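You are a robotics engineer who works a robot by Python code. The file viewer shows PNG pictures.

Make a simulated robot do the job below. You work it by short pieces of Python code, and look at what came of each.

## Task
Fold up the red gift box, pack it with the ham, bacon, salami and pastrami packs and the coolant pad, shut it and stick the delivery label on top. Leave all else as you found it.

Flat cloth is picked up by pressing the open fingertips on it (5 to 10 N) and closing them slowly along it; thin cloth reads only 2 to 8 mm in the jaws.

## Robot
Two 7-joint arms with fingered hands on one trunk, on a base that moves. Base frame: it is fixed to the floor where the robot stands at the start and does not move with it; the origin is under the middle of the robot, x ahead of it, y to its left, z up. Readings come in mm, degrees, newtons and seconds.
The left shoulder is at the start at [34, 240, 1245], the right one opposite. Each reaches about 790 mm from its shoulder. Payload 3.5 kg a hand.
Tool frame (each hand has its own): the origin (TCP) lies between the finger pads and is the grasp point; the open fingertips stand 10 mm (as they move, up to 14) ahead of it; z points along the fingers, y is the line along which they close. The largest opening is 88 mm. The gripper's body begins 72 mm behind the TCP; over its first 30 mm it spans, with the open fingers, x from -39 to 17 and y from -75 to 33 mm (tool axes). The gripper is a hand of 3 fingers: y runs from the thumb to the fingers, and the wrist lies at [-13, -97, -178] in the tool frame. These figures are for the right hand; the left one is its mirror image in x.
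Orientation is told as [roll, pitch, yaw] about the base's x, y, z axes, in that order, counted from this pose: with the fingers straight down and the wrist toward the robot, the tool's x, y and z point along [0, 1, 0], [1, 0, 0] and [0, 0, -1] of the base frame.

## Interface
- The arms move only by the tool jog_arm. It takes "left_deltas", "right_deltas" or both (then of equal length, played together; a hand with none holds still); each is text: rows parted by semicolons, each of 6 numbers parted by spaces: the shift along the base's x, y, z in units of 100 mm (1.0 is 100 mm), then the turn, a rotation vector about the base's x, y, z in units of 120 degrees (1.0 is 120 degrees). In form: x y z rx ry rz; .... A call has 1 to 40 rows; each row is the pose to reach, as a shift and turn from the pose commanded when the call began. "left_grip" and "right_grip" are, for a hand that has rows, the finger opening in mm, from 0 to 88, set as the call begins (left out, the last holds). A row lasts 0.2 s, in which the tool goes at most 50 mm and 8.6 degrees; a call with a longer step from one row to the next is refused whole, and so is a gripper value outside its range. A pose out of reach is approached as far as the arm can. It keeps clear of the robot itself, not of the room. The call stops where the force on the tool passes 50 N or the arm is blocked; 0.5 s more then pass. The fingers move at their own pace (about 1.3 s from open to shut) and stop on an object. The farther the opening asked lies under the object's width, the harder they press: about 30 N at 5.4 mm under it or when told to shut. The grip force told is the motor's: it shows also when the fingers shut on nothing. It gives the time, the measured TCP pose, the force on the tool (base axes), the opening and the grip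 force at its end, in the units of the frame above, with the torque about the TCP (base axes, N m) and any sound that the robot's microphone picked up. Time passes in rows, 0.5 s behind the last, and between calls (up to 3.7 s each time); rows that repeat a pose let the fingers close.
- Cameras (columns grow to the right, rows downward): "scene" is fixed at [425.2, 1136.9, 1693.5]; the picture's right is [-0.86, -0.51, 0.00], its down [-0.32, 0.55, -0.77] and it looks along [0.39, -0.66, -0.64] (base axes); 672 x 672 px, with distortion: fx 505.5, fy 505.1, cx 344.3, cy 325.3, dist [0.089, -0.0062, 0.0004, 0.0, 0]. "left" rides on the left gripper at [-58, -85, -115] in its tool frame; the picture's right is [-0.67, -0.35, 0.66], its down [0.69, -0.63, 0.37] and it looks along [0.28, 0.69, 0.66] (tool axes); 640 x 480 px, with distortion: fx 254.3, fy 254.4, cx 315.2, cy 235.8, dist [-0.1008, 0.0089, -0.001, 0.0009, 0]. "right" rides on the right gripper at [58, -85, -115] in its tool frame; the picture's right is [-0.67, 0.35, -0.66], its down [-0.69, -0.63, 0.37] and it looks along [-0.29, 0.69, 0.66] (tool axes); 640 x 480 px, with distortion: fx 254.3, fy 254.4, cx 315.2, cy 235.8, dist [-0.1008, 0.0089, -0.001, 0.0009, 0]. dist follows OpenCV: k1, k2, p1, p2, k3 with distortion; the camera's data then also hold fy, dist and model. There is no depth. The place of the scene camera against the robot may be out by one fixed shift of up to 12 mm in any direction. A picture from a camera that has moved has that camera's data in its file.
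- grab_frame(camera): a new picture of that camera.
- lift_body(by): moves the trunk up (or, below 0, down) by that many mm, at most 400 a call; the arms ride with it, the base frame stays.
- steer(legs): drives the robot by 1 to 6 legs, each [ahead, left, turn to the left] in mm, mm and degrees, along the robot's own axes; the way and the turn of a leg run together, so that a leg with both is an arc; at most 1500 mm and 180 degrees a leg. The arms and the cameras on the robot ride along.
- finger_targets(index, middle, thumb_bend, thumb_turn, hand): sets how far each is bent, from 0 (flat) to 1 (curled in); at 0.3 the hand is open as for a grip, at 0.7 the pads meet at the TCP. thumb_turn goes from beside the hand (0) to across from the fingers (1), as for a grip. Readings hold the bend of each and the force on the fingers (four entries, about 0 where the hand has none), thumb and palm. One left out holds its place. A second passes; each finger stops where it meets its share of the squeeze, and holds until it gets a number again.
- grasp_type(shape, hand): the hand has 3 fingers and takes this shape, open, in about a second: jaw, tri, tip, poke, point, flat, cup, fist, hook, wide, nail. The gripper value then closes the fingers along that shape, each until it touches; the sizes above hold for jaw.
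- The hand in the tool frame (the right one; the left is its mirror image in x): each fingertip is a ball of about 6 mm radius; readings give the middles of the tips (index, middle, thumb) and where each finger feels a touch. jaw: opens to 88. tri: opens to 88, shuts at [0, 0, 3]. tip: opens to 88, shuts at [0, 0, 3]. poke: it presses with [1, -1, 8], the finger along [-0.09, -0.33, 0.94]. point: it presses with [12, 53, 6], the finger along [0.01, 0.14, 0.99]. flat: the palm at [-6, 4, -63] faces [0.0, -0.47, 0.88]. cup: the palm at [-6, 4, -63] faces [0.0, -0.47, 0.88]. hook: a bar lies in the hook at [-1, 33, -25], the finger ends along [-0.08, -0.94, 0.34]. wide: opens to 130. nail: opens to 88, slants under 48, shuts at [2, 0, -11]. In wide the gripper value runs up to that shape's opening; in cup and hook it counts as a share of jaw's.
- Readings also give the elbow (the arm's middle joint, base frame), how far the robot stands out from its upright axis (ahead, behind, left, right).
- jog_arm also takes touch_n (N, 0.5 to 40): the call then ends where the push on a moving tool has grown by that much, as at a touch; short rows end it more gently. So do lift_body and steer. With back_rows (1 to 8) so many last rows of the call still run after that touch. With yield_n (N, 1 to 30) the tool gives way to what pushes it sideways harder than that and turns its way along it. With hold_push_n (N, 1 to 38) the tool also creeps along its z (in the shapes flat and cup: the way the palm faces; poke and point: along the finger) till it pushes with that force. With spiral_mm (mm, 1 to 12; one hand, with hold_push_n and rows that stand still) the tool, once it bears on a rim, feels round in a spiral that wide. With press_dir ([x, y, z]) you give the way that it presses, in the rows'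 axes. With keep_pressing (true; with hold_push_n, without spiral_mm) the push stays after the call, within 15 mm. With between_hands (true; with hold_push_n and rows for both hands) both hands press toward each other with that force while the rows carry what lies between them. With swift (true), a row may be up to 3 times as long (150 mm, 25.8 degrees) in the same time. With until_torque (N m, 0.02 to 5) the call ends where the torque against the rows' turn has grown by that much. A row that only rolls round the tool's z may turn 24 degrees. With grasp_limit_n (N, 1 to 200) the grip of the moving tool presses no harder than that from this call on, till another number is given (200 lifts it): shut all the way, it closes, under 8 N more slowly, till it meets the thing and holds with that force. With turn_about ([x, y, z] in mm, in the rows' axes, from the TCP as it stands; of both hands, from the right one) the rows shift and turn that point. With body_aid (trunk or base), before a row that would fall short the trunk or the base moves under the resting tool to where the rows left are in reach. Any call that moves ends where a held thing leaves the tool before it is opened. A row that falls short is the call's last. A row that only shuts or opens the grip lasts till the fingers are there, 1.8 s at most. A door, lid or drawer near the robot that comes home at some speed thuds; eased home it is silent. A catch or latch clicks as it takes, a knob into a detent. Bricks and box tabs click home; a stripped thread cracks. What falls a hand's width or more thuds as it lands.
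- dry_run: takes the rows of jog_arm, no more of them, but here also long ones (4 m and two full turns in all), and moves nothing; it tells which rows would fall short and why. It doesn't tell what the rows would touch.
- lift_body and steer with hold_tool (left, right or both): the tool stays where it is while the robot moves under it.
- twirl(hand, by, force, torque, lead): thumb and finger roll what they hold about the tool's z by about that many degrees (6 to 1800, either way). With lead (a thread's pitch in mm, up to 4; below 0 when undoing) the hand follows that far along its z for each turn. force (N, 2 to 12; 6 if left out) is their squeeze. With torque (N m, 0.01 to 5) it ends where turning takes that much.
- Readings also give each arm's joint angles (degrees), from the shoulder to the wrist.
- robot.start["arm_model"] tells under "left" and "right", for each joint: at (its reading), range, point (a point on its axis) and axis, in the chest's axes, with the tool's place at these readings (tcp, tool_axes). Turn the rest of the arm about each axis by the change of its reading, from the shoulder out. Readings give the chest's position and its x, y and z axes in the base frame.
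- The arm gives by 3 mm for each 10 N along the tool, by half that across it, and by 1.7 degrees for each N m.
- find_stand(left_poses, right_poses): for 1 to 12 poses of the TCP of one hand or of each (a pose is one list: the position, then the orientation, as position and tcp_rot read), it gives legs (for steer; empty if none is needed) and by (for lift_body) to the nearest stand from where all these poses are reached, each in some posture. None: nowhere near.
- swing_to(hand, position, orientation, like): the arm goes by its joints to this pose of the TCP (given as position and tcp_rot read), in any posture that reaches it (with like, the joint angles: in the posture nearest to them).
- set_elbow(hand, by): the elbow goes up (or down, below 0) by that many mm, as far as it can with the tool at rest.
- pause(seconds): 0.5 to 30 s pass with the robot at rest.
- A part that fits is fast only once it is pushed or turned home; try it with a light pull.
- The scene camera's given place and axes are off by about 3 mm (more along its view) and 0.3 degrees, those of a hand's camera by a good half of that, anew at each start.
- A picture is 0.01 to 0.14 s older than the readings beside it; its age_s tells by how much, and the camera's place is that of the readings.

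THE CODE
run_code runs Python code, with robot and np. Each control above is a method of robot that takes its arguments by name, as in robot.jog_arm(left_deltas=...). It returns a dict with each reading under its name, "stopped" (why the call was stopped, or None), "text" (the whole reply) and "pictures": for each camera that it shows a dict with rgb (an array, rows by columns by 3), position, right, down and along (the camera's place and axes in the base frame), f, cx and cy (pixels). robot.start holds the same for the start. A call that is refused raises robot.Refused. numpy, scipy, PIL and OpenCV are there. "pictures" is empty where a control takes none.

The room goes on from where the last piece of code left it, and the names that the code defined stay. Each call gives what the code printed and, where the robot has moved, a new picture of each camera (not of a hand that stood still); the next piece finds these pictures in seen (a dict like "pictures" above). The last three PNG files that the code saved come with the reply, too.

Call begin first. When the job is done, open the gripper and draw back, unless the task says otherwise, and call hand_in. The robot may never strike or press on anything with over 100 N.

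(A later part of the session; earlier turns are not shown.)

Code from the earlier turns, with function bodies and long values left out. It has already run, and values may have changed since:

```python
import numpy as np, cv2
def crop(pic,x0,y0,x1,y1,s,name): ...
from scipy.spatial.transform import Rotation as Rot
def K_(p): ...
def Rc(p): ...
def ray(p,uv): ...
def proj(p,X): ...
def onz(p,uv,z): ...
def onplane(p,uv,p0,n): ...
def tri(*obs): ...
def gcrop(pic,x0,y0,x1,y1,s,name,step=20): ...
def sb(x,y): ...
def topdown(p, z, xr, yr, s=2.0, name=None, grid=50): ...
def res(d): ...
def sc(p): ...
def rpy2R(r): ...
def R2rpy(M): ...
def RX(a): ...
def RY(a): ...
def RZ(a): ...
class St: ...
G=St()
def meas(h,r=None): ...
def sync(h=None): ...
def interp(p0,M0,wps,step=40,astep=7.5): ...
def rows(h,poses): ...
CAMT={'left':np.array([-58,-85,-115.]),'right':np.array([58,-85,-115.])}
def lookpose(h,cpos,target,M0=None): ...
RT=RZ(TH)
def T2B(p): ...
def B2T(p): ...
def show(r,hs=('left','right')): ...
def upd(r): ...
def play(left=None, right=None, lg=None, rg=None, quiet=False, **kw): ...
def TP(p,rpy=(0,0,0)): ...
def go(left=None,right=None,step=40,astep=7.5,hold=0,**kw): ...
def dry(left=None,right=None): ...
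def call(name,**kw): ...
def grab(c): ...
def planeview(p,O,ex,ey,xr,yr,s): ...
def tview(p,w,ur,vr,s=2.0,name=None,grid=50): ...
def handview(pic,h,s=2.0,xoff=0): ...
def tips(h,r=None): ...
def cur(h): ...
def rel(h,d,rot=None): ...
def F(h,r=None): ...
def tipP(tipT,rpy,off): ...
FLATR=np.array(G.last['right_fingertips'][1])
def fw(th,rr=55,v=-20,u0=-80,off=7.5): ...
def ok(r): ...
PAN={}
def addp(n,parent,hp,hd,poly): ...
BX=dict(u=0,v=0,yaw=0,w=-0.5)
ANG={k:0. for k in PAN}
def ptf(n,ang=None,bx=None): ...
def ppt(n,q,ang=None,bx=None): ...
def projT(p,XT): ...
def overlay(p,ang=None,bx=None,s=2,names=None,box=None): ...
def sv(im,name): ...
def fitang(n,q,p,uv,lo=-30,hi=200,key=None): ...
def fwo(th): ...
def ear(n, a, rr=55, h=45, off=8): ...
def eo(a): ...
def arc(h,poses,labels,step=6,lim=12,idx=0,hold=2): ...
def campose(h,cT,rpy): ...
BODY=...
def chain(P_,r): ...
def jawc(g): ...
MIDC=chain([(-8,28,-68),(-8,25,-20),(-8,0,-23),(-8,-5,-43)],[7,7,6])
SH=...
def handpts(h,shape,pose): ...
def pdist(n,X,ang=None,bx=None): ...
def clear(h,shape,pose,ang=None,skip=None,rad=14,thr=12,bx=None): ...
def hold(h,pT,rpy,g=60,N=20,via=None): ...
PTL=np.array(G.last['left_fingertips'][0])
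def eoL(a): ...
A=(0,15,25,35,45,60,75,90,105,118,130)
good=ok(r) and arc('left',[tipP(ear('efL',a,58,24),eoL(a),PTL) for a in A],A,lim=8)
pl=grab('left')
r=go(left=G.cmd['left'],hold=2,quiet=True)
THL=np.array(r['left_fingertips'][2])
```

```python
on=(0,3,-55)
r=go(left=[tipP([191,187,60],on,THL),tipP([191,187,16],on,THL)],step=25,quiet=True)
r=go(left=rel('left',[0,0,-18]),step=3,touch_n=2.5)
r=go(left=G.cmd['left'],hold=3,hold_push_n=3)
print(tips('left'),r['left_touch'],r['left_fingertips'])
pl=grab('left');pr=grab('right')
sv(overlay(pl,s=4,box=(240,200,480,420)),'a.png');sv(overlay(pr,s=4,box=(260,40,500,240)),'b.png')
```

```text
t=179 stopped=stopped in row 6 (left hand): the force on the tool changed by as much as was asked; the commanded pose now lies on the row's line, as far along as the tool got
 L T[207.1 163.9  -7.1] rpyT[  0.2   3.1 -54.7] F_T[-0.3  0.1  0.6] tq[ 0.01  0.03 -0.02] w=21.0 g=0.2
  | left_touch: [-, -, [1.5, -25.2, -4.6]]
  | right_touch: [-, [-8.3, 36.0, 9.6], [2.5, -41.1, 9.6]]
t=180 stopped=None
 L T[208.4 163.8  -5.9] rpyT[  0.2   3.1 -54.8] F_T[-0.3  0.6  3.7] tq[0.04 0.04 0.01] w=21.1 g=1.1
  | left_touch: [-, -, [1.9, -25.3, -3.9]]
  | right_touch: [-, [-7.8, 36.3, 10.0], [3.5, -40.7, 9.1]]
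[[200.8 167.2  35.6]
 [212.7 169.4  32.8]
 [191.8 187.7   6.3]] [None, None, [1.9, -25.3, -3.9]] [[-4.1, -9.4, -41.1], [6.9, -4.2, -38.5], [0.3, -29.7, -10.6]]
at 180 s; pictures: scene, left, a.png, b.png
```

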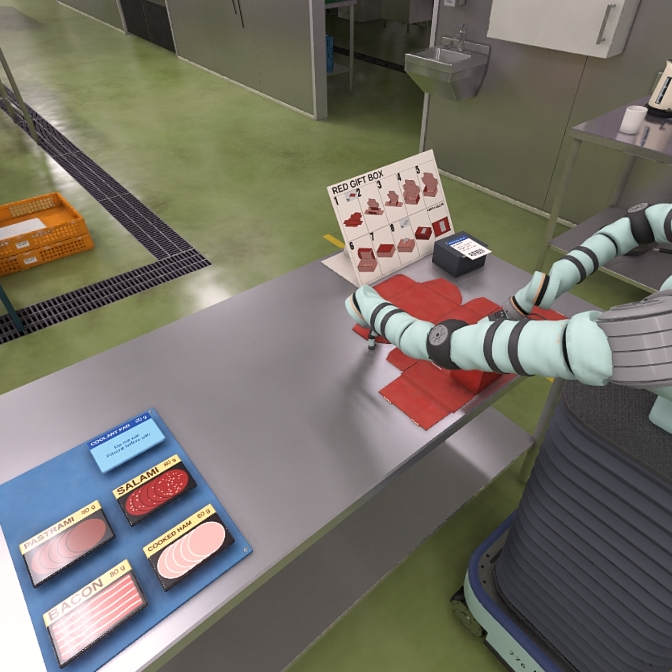

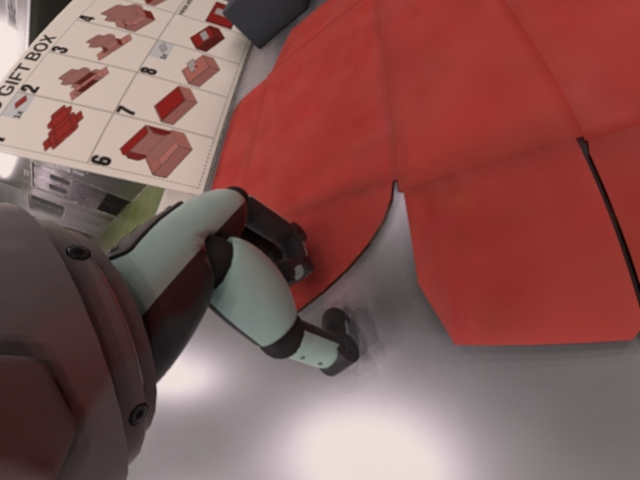

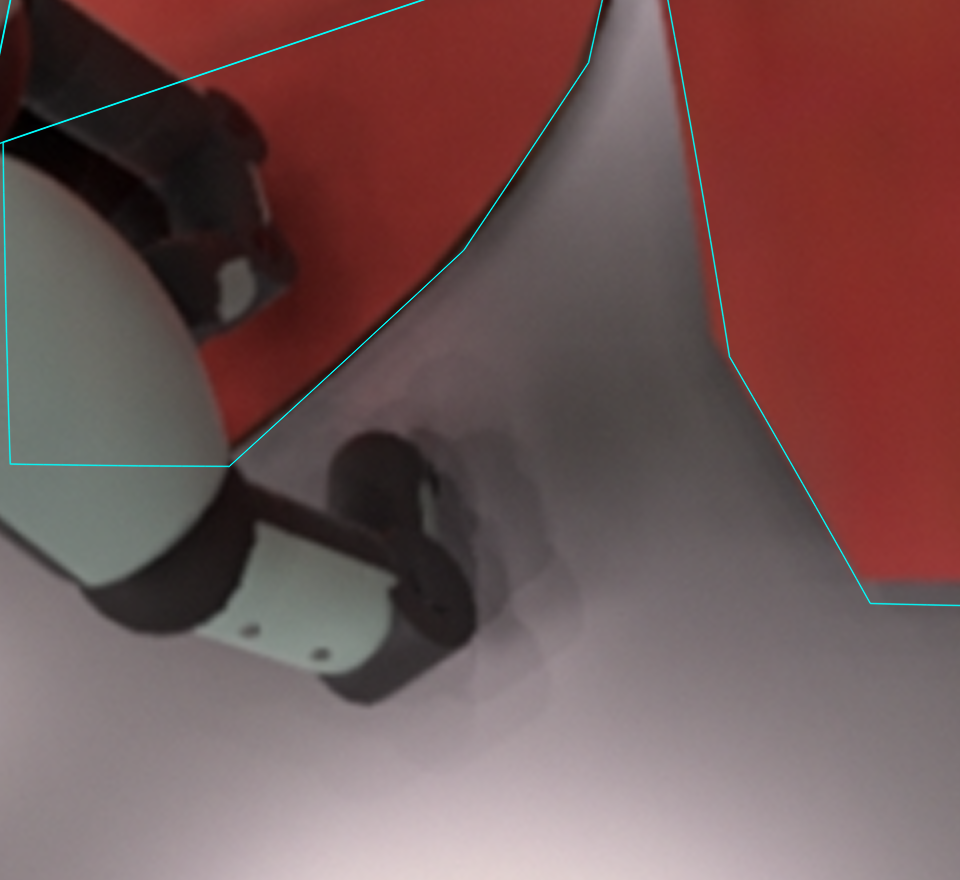

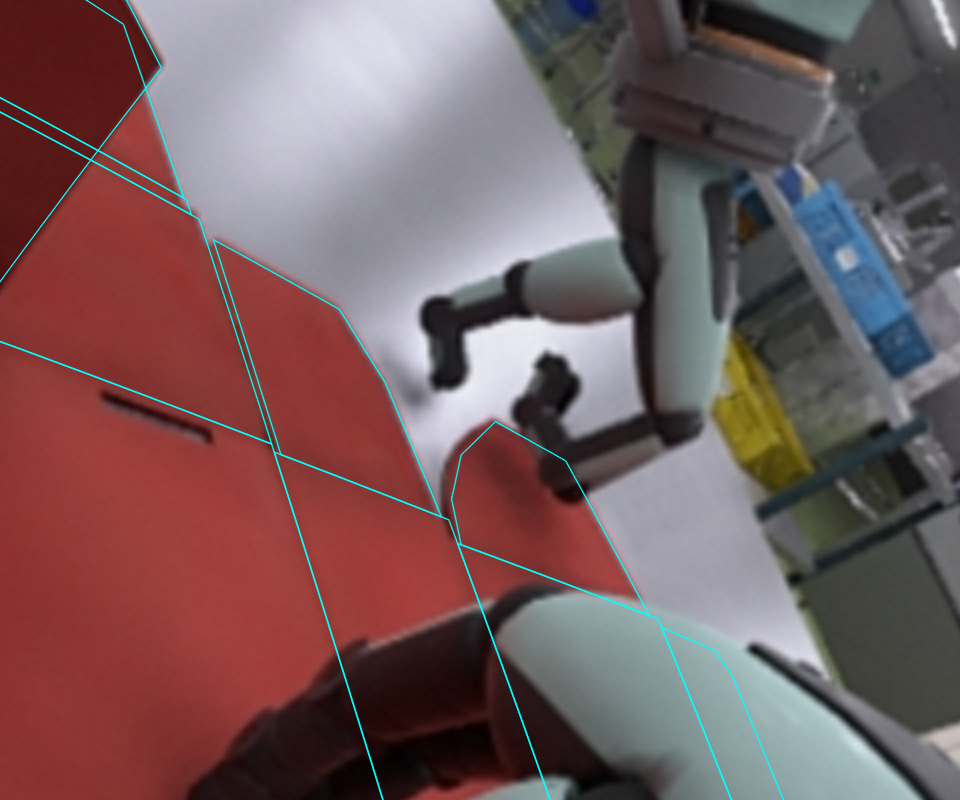

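```python
d=np.array([0.574,-0.819,0])
for i in range(6):
    r=go(left=rel('left',d*5),step=2.5,hold=2,hold_push_n=3,quiet=True)
    f=RT.T@np.array(r.get('left_mean force',r['left_contact_force']))
    print(i,tips('left')[2],f,r.get('left_touch'),r['stopped'])
    if np.linalg.norm(f[:2])>7: break
pl=grab('left');pr=grab('right')
sv(overlay(pl,s=4,box=(240,200,480,420)),'a.png');sv(overlay(pr,s=4,box=(260,40,500,240)),'b.png')
```

```text
0 [194.1 184.2   5.8] [-0.2  1.2  3.1] [None, None, [3.3, -26.1, -3.3]] None
1 [196.5 180.    4.3] [-0.4  1.1  2.6] [None, None, [2.8, -26.6, -4.2]] None
2 [200.4 176.4   5.2] [-0.8  0.6  3. ] [None, None, [2.0, -25.6, -4.5]] None
3 [199.9 172.9   6.1] [-0.1  1.5  3.4] [None, None, [3.4, -24.8, -3.8]] None
4 [199.8 171.8   4.3] [0.1 2.8 4.5] [None, None, [2.5, -26.2, -4.9]] None
5 [201.4 171.    5.6] [0.1 6.4 6.3] [None, None, [0.8, -27.0, -6.8]] None
at 186 s; pictures: scene, left, a.png, b.png
```

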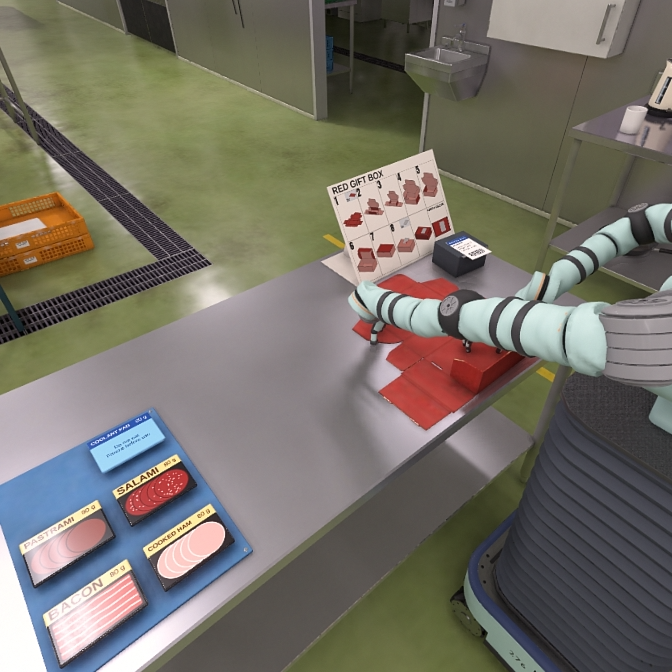

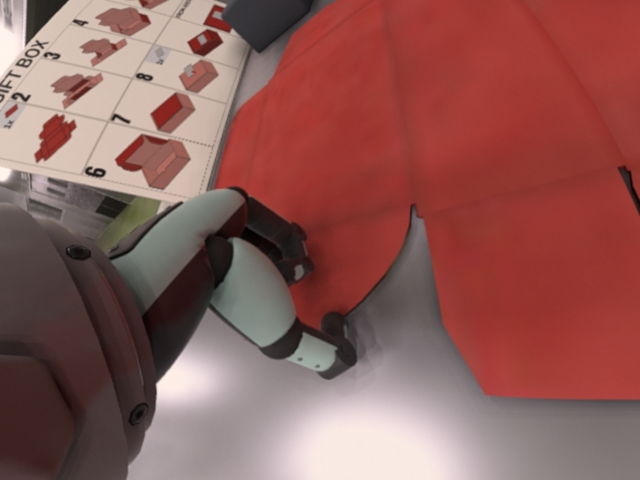

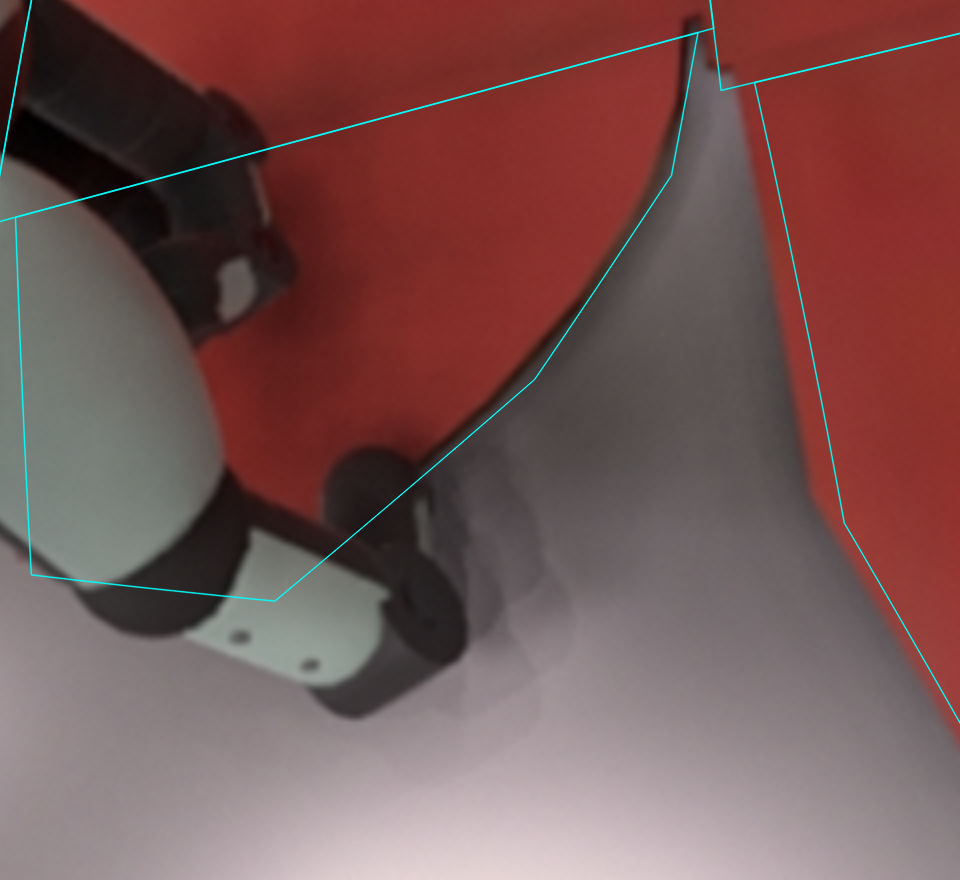

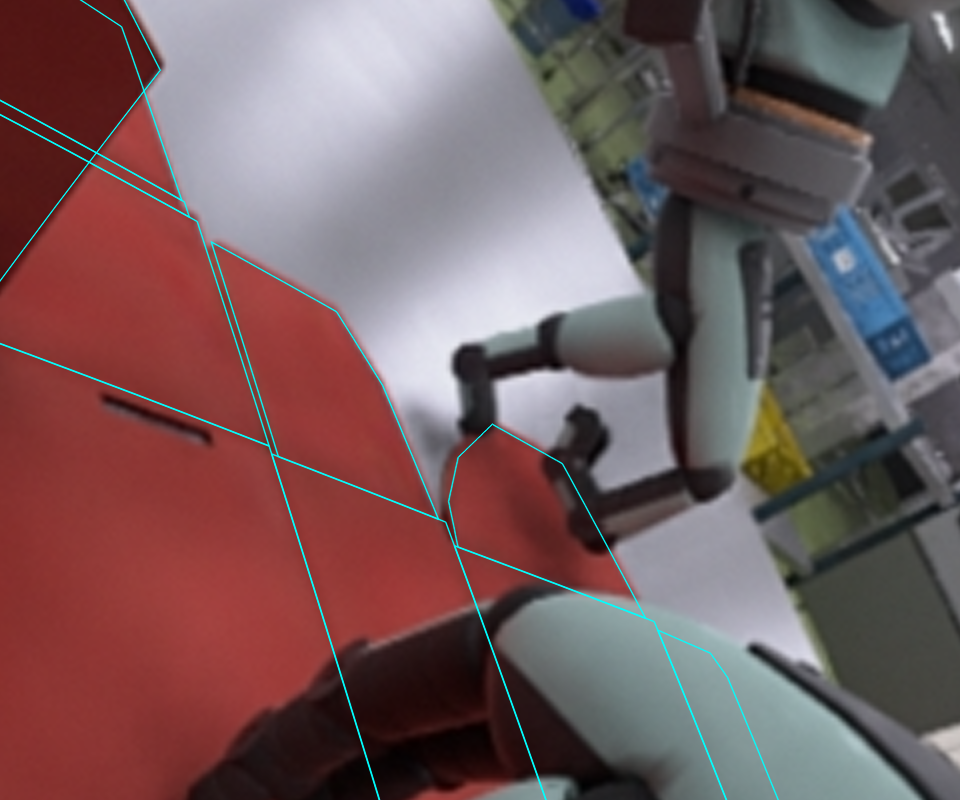

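```python
for i in range(3):
    r=go(left=rel('left',[0,0,5]),step=2.5,hold=2,quiet=True)
    f=RT.T@np.array(r.get('left_mean force',r['left_contact_force']))
    print(i,tips('left')[2],f,r.get('left_touch'),r['stopped'])
pl=grab('left');pr=grab('right')
sv(overlay(pl,s=4,box=(240,200,480,420)),'a.png');sv(overlay(pr,s=4,box=(260,40,500,240)),'b.png')
```

```text
0 [200.7 169.5   9.1] [-1.   3.1 -0.4] [None, None, [2.1, -27.5, -3.3]] None
1 [200.8 169.   13. ] [-1.2  2.  -1. ] [None, None, [2.8, -26.4, -3.7]] None
2 [202.4 166.9  18.3] [-0.  -0.4 -0.1] None None
at 190 s; pictures: scene, left, a.png, b.png
```

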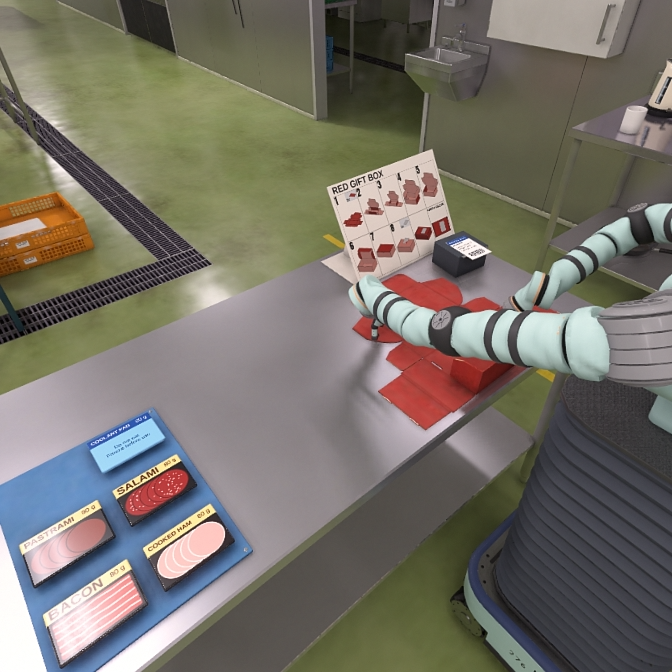

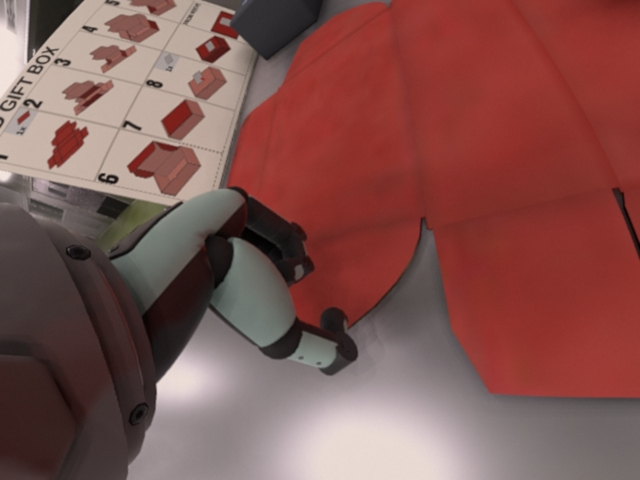

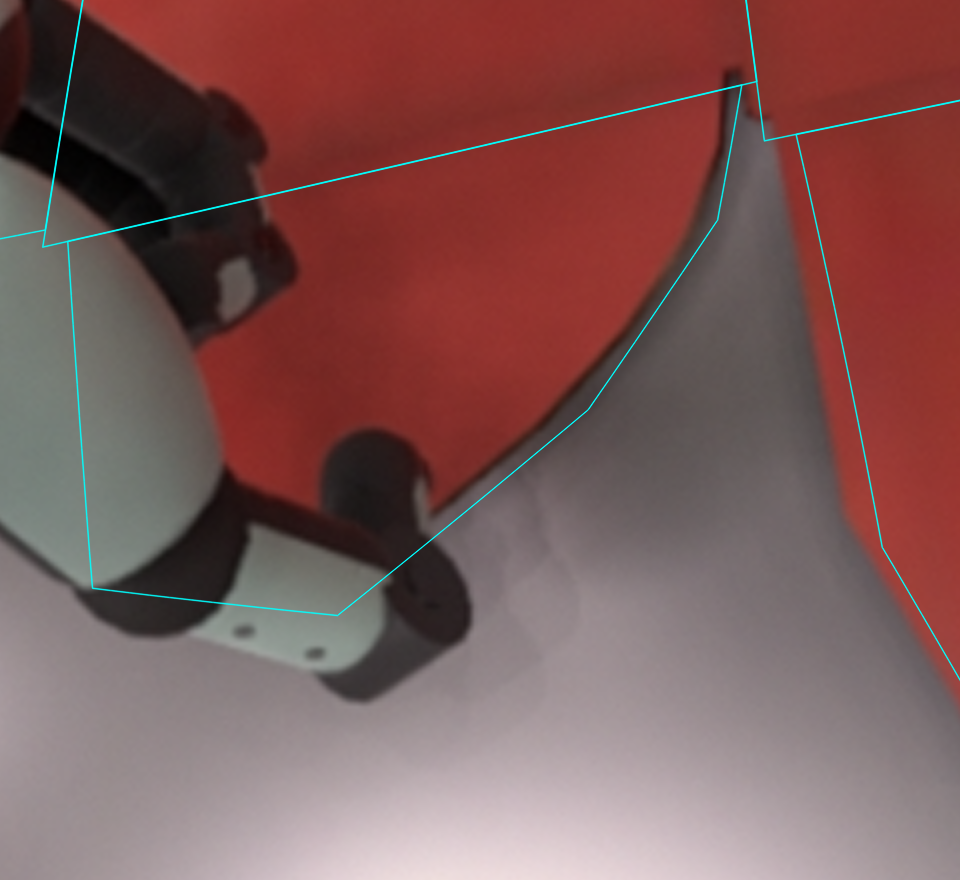

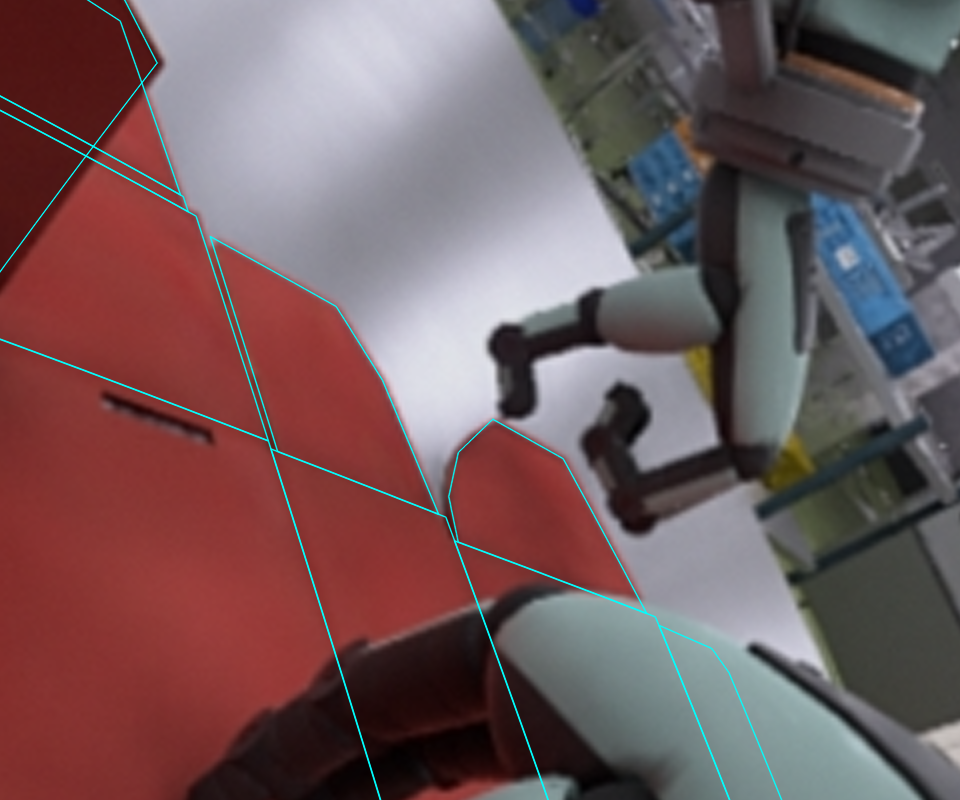

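```python
r=go(left=rel('left',[-20,40,100]),quiet=True);sync('left')
AM=robot.start['arm_model']
def _rod(a,t):
    Kx=np.array([[0,-a[2],a[1]],[a[2],0,-a[0]],[-a[1],a[0],0]]);return np.eye(3)+np.sin(t)*Kx+(1-np.cos(t))*Kx@Kx
ARM={h:dict(at=np.array(AM[h]['at']),rg=np.array(AM[h]['range']),pt=np.array(AM[h]['point']),ax=np.array([np.array(a)/np.linalg.norm(a) for a in AM[h]['axis']]),tcp=np.array(AM[h]['tcp']),M=np.array(AM[h]['tool_axes']).T) for h in AM}
def chest(): return np.array(G.last['chest position'],float),np.array(G.last['chest axes'],float).T
def fk(h,q,ch=None):
    A=ARM[h];cp,cR=ch or chest();Rm=cR.copy();t=cp.copy();Ps=[];As=[]
    for i in range(7):
        Ps.append(Rm@A['pt'][i]+t);As.append(Rm@A['ax'][i])
        Rr=_rod(A['ax'][i],np.radians(q[i]-A['at'][i]));t=t+Rm@(A['pt'][i]-Rr@A['pt'][i]);Rm=Rm@Rr
    return Rm@A['tcp']+t,Rm@A['M'],np.array(Ps),np.array(As)
def ik(h,pose,q0=None,ch=None,it=60):
    q=np.array(G.last[h+'_joint angles'] if q0 is None else q0,float);rg=ARM[h]['rg']
    for k in range(it):
        p,M,Ps,As=fk(h,q,ch)
        e=np.concatenate([(pose[0]-p)/300,Rot.from_matrix(pose[1]@M.T).as_rotvec()])
        if np.linalg.norm(e)<2e-3:break
        J=np.vstack([np.cross(As,p-Ps).T/300,As.T])
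        for _ in range(2):
            dq=J.T@np.linalg.solve(J@J.T+0.003*np.eye(6),e);dq=np.degrees(dq);dq*=min(1,15/np.abs(dq).max())
            bad=((q+dq<rg[:,0]+2)&(dq<0))|((q+dq>rg[:,1]-2)&(dq>0))
            if not bad.any():break
            J[:,bad]=0
        q=np.clip(q+dq,rg[:,0]+2,rg[:,1]-2)
    return q,np.linalg.norm(e[:3])*300+np.degrees(np.linalg.norm(e[3:]))*3,B2T(Ps[3]),B2T(Ps[5])
for h in('left','right'):
    p,M,Ps,As=fk(h,G.last[h+'_joint angles']);print(p-meas(h)[0],B2T(Ps[3]),B2T(G.last[h+'_elbow']),B2T(Ps[1]),G.last[h+'_joint angles'])
FLATL=FLATR*[-1,1,1]
def wallpose(th,rr,v,rel_rpy,off,lag=0,gap=7.5):
    # finger tip on the outer face of back wall/lid; orientation = rel_rpy turned with the wall (minus lag)
    tip=ppt('back',[80+rr,v,-gap],{'back':th})
    return tipP(tip,RY(-(th-lag))@rpy2R(rel_rpy),off)
q=None
for th,rr,v,rp,lag in [(5,140,150,(0,-25,-75),5),(20,140,130,(0,-35,-80),5),(40,140,110,(0,-45,-85),10),(65,135,100,(0,-50,-85),15),(90,130,90,(0,-50,-85),25),(115,130,90,(0,-50,-85),45),(135,130,90,(0,-50,-85),65)]:
    ps=wallpose(th,rr,v,rp,FLATL,lag);q,e,el,wr=ik('left',ps,q)
    print(th,'err %.0f'%e,q,el,wr,clear('left','flat',ps,{'back':th},skip=FLATL,thr=10))
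```

```text
[-2.2  0.7  2.1] [-116.1  360.9  293.8] [-115.1  361.2  291.5] [-361.8  238.9  421.6] [55.6, 36.6, -39.1, 62.4, 96.7, -74.9, -13.2]
[-3.2  2.3  1.1] [-121.1 -353.   280.4] [-118.9 -352.   279.7] [-361.7 -236.6  422. ] [57.1, 36.6, -84.2, 104.0, 41.8, -55.5, 68.4]
5 err 54 [ 52.3  24.3 -37.6  12.7 147.4 -78.5 -92.6] [-118.8  307.   254.8] [116.2 365.7 100.1] {'ebL': (8, (39, 43, -36)), 'dustL': (-7, (-8, 70, -32)), 'table': (-9, (25, 8, -52))}
20 err 67 [  51.8   23.   -35.9   12.7  159.5  -83.8 -110.1] [-120.1  301.6  250.7] [113.7 355.3  92.5] {'ebL': (10, (39, 43, -36)), 'dustL': (-6, (-8, 55, -45)), 'table': (-21, (62, -95, -125))}
40 err 73 [  52.7   20.9  -25.7   12.7  159.7  -95.3 -120.1] [-115.4  293.7  254.8] [122.9 340.7 101.2] {'lid': (6, (9, 77, -16)), 'dustL': (0, (-8, 65, -38)), 'table': (-28, (68, -110, -140))}
65 err 42 [  52.9   19.7  -16.3   12.7  160.  -106.9 -133.2] [-113.9  290.9  256.2] [126.  336.2 104.6] {'lid': (3, (-8, 77, -25)), 'ebL': (8, (39, 43, -36)), 'dustL': (3, (-8, 77, -25)), 'table': (-19, (68, -110, -140))}
90 err 0 [  45.5   20.8  -14.5   26.6  160.4 -108.2 -142.1] [-139.8  307.3  227.6] [115.2 333.7  97.8] {'back': (2, (39, 43, -36)), 'lid': (1, (9, 77, -16)), 'ebL': (-3, (39, 43, -36)), 'dustL': (2, (9, 55, -38)), 'table': (-6, (68, -110, -140))}
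115 err 0 [  28.9   24.3  -14.3   55.3  155.6  -97.7 -143.3] [-212.1  343.   178.3] [ 61.7 332.9  91.7] {'back': (6, (39, 43, -36)), 'lid': (-6, (9, 77, -16)), 'ebL': (-7, (30, 20, -46)), 'inL': (-8, (63, -97, -127)), 'dustL': (-6, (9, 55, -38)), 'table': (-12, (68, -110, -140))}
135 err 0 [  21.6   24.3  -14.3   61.8  154.1  -96.2 -145.3] [-248.2  349.   160.7] [ 23.3 332.5  67.9] {'lid': (-3, (9, 77, -16)), 'efL': (-3, (39, 43, -36)), 'ebL': (-3, (22, 2, -57)), 'inL': (-12, (62, -95, -125)), 'dustL': (-4, (8, 34, -55)), 'table': (-36, (68, -110, -140))}
at 191 s; pictures: scene, left
```

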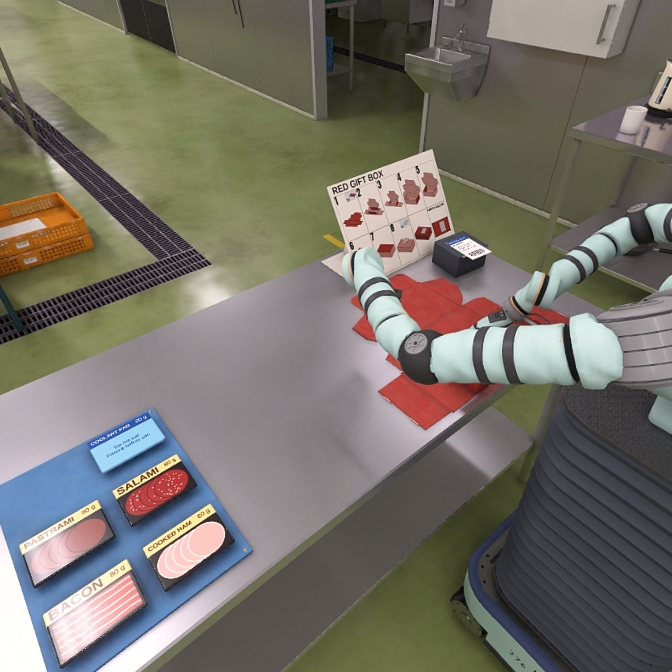

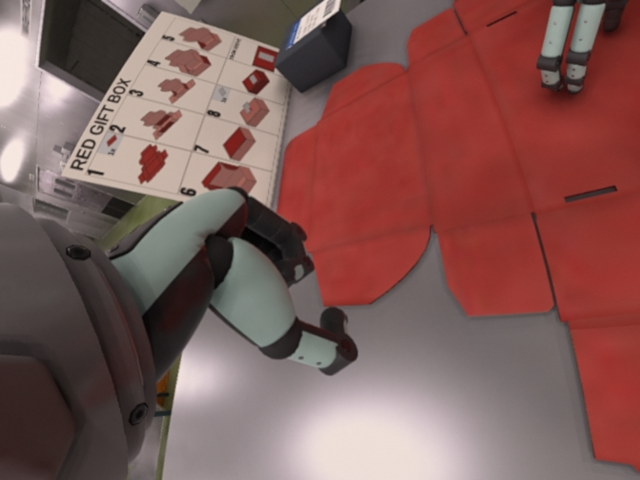

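```python
def lift_off(h,dz=60):
    sync(h);r=go(**{h:rel(h,[0,0,dz])},step=25,quiet=True);sync(h);return r
lift_off('right',110)
upd(robot.grasp_type(shape='flat',hand='left'))
r=go(left=G.cmd['left'],hold=4,quiet=True);print(r['left_fingertips']);FLATL=np.array(r['left_fingertips'][1])
oL=(0,-19,-58)
pw=tipP([188,196,9],oL,FLATL)
print(clear('left','flat',pw,thr=10),ik('left',pw)[1:]);print(ik('left',tipP([235,160,30],(0,-25,-60),FLATL))[1:])
pg=TP([-80,0,50],(0,0,0.7));print(clear('right',40,pg,thr=15))
dry(left=[tipP([188,196,80],oL,FLATL),pw],right=[TP([-80,0,120],(0,0,0.7)),pg])
```

```text
[[-10.9, 81.2, -20.9], [9.1, 89.5, -16.0], [-34.6, 47.6, -40.2]]
{'table': (1, (9, 77, -16))} (np.float64(0.30063106116128496), array([-198.3,  374.7,  204.4]), array([ 69.4, 392. , 101.5]))
(np.float64(3.005117424785576), array([-115.2,  303.8,  256.8]), array([116.9, 366.3,  99.4]))
{'front': (15, (6, 22, -23))}
every row is in reach
at 195 s; pictures: scene, right, left
```

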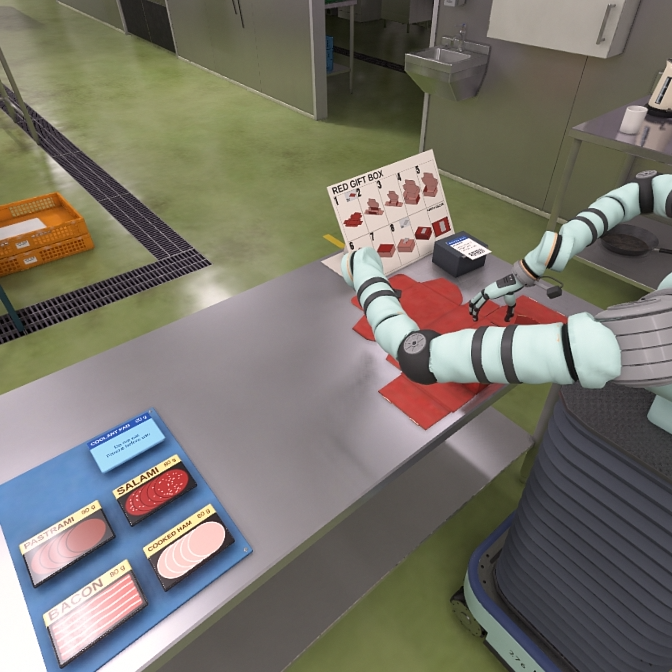

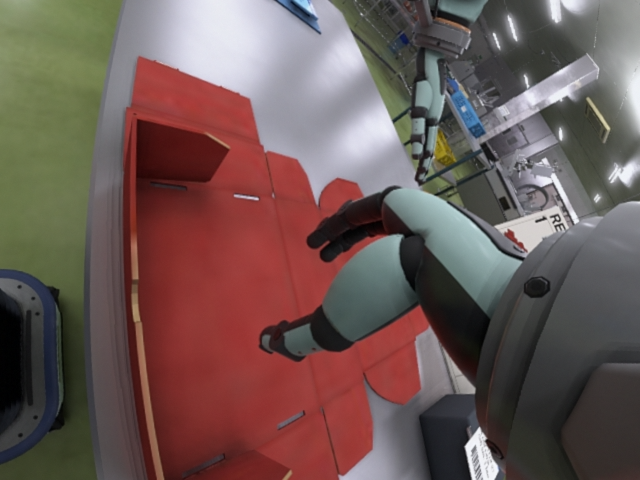

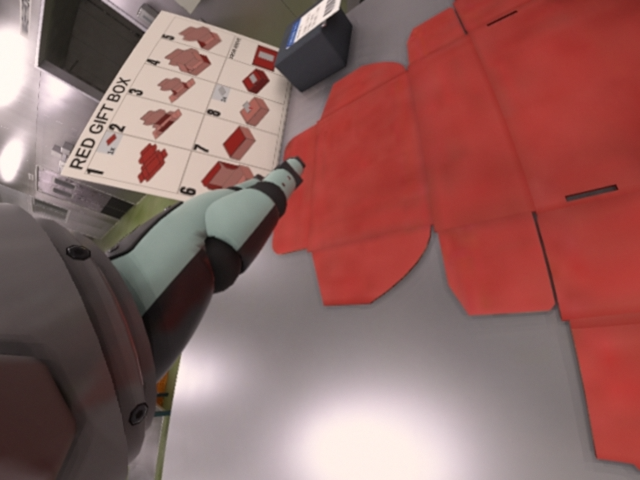

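```python
r=go(left=[tipP([180,225,80],oL,FLATL),tipP([180,225,12],oL,FLATL)],right=TP([-80,0,120],(0,0,0.7)),rg=40,step=30)
r=go(right=pg,step=15,touch_n=3)
if ok(r):
    r=go(right=G.cmd['right'],rg=0,grasp_limit_n=15,hold=3);print(r['right_finger forces'])
    r=go(right=TP([-80,0,140],(0,4,0.7)),step=8,hold=3);print(r.get('right_mean force'))
```

```text
t=198 stopped=None
 L T[132.1 287.4 -32. ] rpyT[ -0.1 -19.2 -57.7] F_T[ 0.   0.5 -0.2] tq[ 0.03 -0.01  0.01] w=0.2 g=0.1
 R T[-79.   -0.1 120.2] rpyT[-0.  -0.1  0.6] F_T[ 0.4  0.4 -0.4] tq[-0.02  0.02  0.01] w=40.1 g=0.1
t=201 stopped=None
 R T[-79.7  -0.8  50.7] rpyT[-0.  -0.1  0.6] F_T[ 0.1 -0.1 -0.6] tq[ 0.   -0.01  0.01] w=40.1 g=0.0
t=204 stopped=None
 R T[-79.2  -0.6  51.2] rpyT[-0.  -0.1  0.6] F_T[0.  0.5 0.8] tq[-0.02 -0.01  0.03] w=0.0 g=14.6
  | right_touch: [[1.7, -1.1, 3.4], [-8.3, -0.6, 3.0], [-0.3, -4.3, 1.6]]
[9.1, 5.4, 0.0, 0.0, 13.0, 0.0]
t=207 stopped=None
 R T[-79.7  -0.2 139.3] rpyT[-0.3  3.7  0.6] F_T[ 0.5 -0.2 -0.4] tq[0.   0.02 0.  ] w=0.0 g=14.9
  | right_touch: [[4.1, -0.2, 1.6], [-8.3, 0.1, 2.6], [-0.4, -2.6, 2.0]]
[-0.08, -0.29, -0.58]
at 207 s; pictures: scene, right, left
```

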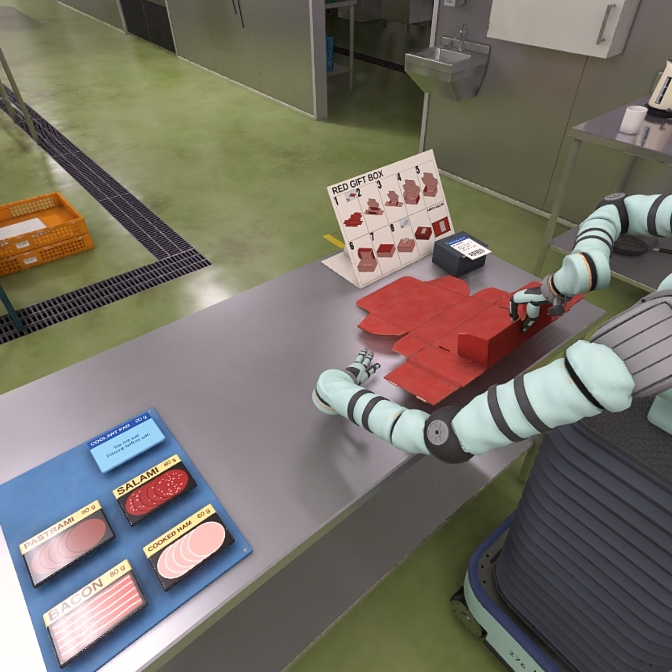

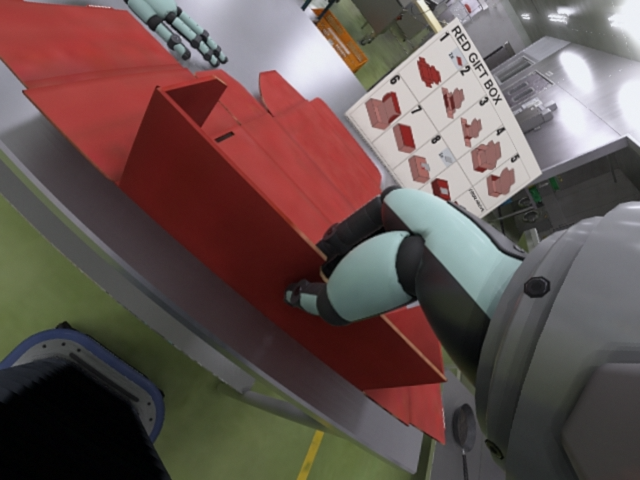

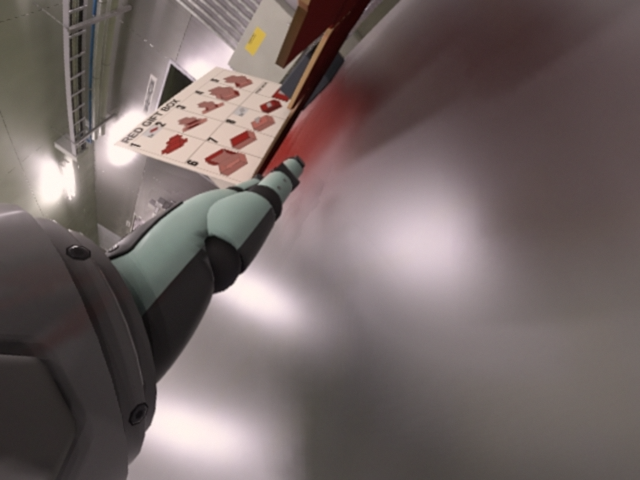

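```python
ps,pr,pl=grab('scene'),grab('right'),grab('left')
gcrop(ps,330,270,450,400,7,'a.png',10);gcrop(pr,120,0,380,170,4,'b.png');gcrop(pl,220,0,400,200,5,'c.png')
print(B2T(pl['position']),tips('left'))
```

```text
[ 19.5 355.9  48.7] [[160.3 222.6  14.4]
 [182.2 225.3  12.4]
 [120.4 241.9  21.5]]
at 207 s; pictures: a.png, b.png, c.png
```

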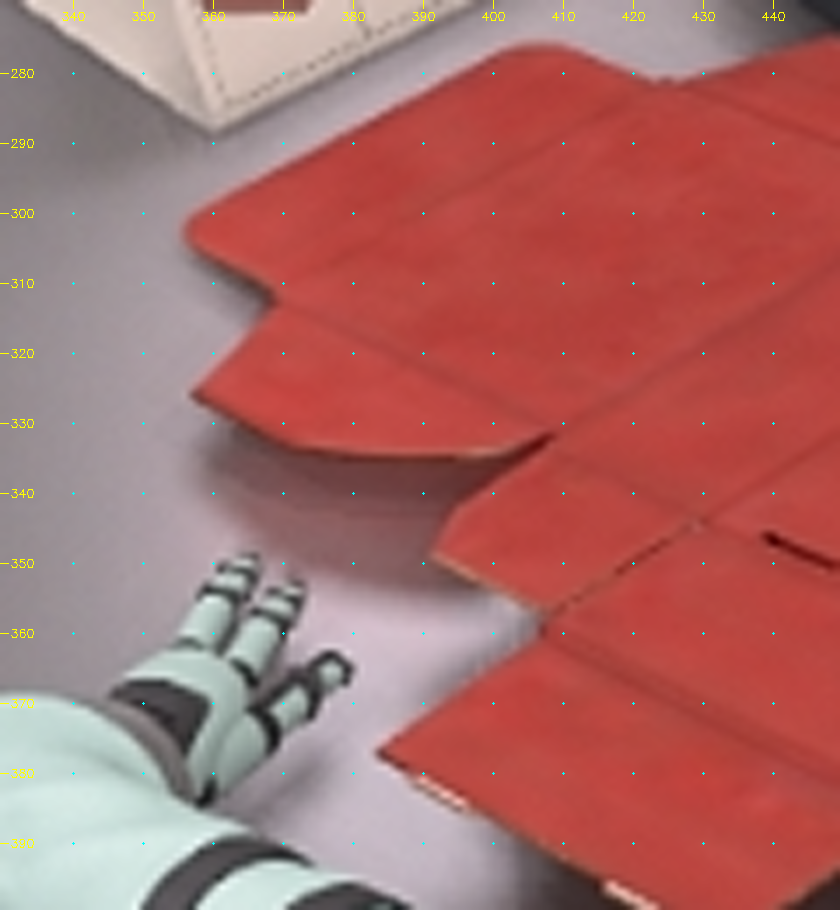

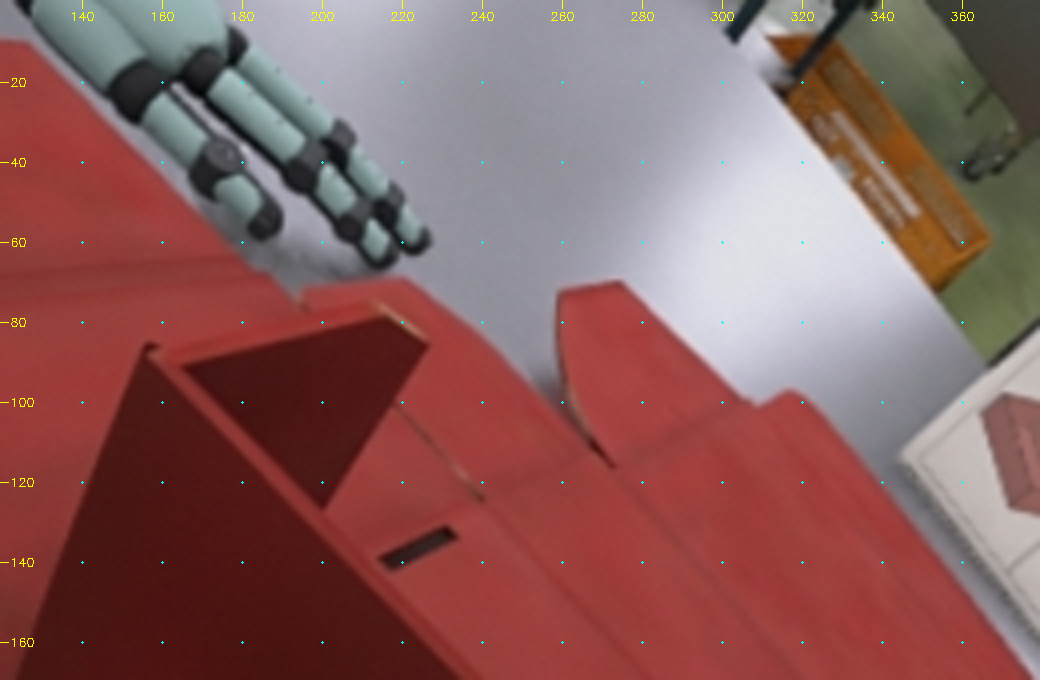

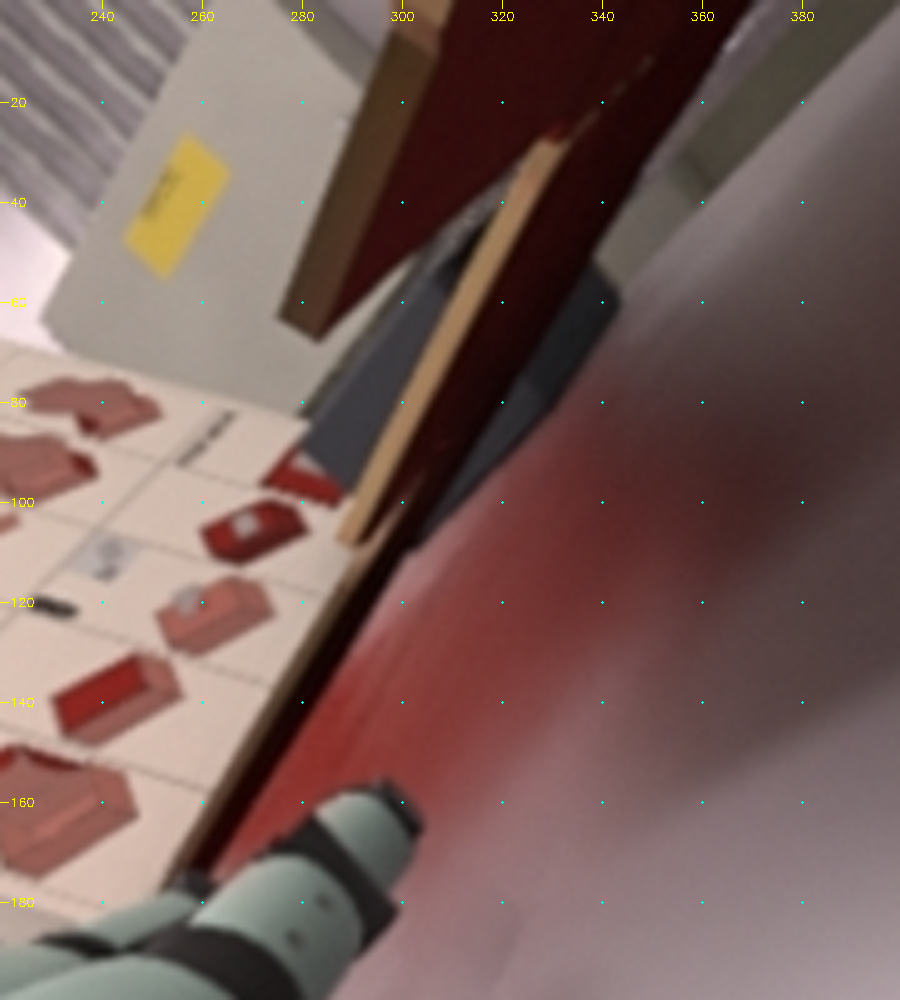

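```python
def triT(*o):
    X,e=tri(*o);return B2T(X),e
print('dust far',triT((ps,(357,326)),(pr,(274.5,70))))
print('dust near',triT((ps,(370,333)),(pr,(259.5,72))))
print('ear far',triT((ps,(391,348.7)),(pr,(220.5,69)),(pl,(289,107))))
print('inner far',triT((ps,(383.5,377)),(pr,(127,10)),(pl,(279,65))))
print('mid tip',triT((ps,(364.8,350)),(pr,(224,59.5))),tips('left')[1])
```

```text
dust far (array([262.4, 182.6,  18.4]), [0.8, 0.8])
dust near (array([211.1, 183.5,  27.3]), [1.7, 1.7])
ear far (array([121.9, 195.8,  43.6]), [1.6, 0.6, 1.2])
inner far (array([ 57.4, 284.5,  56.2]), [0.5, 0.6, 0.9])
mid tip (array([182. , 226.9,  14.8]), [1.6, 1.6]) [182.2 225.3  12.4]
at 207 s; pictures: none, as the robot has not moved
```

```python
r=call('lift_body',by=-100,hold_tool='both')
print(r['chest position'],r['chest axes'],B2T(r['left_elbow']),B2T(r['right_elbow']),r['stands out'])
oL=(0,-19,-74)
for pt in ([192,215,7],[208,155,7],[240,160,40]):
    pw=tipP(pt,oL,FLATL);X,Rr,Qt=handpts('left','flat',pw)
    print(pt,ik('left',pw)[1:],'cam',B2T(pw[0]+pw[1]@CAMT['left']),'thumb',B2T(pw[0]+pw[1]@np.array(G.last['left_fingertips'][2])))
dry(left=[tipP([192,215,7],oL,FLATL),tipP([208,155,7],oL,FLATL),tipP([240,160,40],oL,FLATL)])
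```

```text
t=209 stopped=None
 L T[131.8 287.6 -31.6] rpyT[ -0.1 -19.2 -57.7] F_T[ 0.6 -0.7  0. ] tq[ 0.01 -0.02 -0.01] w=0.2 g=0.0
 R T[-79.2  -0.6 140.7] rpyT[-0.2  3.8  0.6] F_T[-0.6  0.3 -1.9] tq[-0.02 -0.01  0.01] w=0.0 g=15.4
  | right_touch: [[4.5, -0.8, 1.7], [-7.5, -0.4, 3.3], [-0.2, -3.0, 2.6]]
[236.8, 307.0, 1135.5] [[0.9307, -0.3307, -0.1563], [0.3346, 0.9424, -0.0014], [0.1477, -0.051, 0.9877]] [-226.6  456.2  127.6] [ -25.4 -264.3  328.6] [594.0, 262.0, 529.0, 327.0]
[192, 215, 7] (np.float64(0.18128067982927562), array([-150.8,  417.1,  145.7]), array([132.1, 436. ,  99.4])) cam [ 73.1 386.1  43.8] thumb [137.3 248.3  16.2]
[208, 155, 7] (np.float64(0.10242409634005245), array([-135.9,  393.3,  139.1]), array([148.2, 376. ,  99.3])) cam [ 89.1 326.1  43.8] thumb [153.3 188.3  16.2]
[240, 160, 40] (np.float64(0.05465588503573714), array([-105.1,  379.1,  165.9]), array([180.2, 381. , 132.3])) cam [121.1 331.1  76.8] thumb [185.3 193.3  49.2]
every row is in reach
at 209 s; pictures: scene
```

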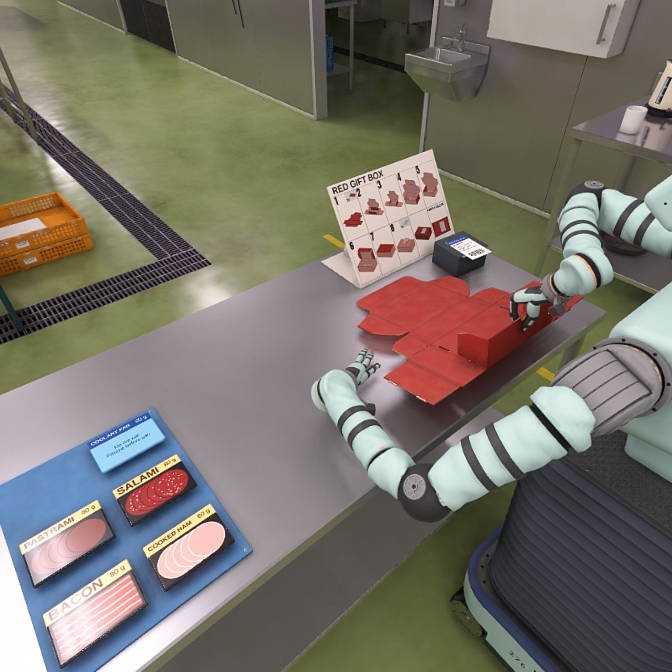

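```python
r=go(left=[tipP([198,218,12],oL,FLATL),tipP([198,218,7],oL,FLATL)],step=10,quiet=True)
print(tips('left'),F('left'))
r=go(left=tipP([214,157,7],oL,FLATL),step=6,touch_n=2.5);print(tips('left'))
if ok(r):
    r=go(left=tipP([222,156,12],oL,FLATL),right=TP([-80,0,51],(0,0,0.7)),step=8,hold=2)
    print(r['left_touch'])
```

```text
[[175.1 222.2   9.3]
 [197.  218.7   7.2]
 [142.3 251.9  16.6]] [0.6 0.  0.1]
t=214 stopped=None
 L T[182.4 229.8 -38.5] rpyT[ -0.3 -19.  -73.9] F_T[0.4 0.1 0.5] tq[ 0.01 -0.01  0.  ] w=0.2 g=0.1
  | right_touch: [[3.6, 0.1, 1.9], [-7.7, -0.4, 3.0], [-0.2, -2.6, 2.0]]
[[191.4 159.6   7.8]
 [213.2 156.    5.7]
 [158.6 189.3  15.1]]
t=217 stopped=None
 L T[190.4 229.6 -32.9] rpyT[ -0.3 -19.  -73.9] F_T[ 0.1 -1.   0. ] tq[0.03 0.03 0.01] w=0.2 g=0.1
 R T[-78.2  -2.3  57. ] rpyT[0.1 0.4 0.5] F_T[ 0.1 -0.6 -1.2] tq[-0.   -0.02  0.  ] w=0.0 g=15.3
  | left_touch: [-, [6.3, 93.2, -22.0], -]
  | right_touch: [[3.5, 0.6, 3.6], [-7.2, -1.5, 2.8], [-0.5, -3.6, 1.4]]
  | right hand out of reach, approached as far as the arm can: row 12 (row 12: joint 7 at its end (1 is at the shoulder); short by 8.0 mm and 0.0 degrees)
[None, [6.3, 93.2, -22.0], None]
at 217 s; pictures: scene, right, left
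```

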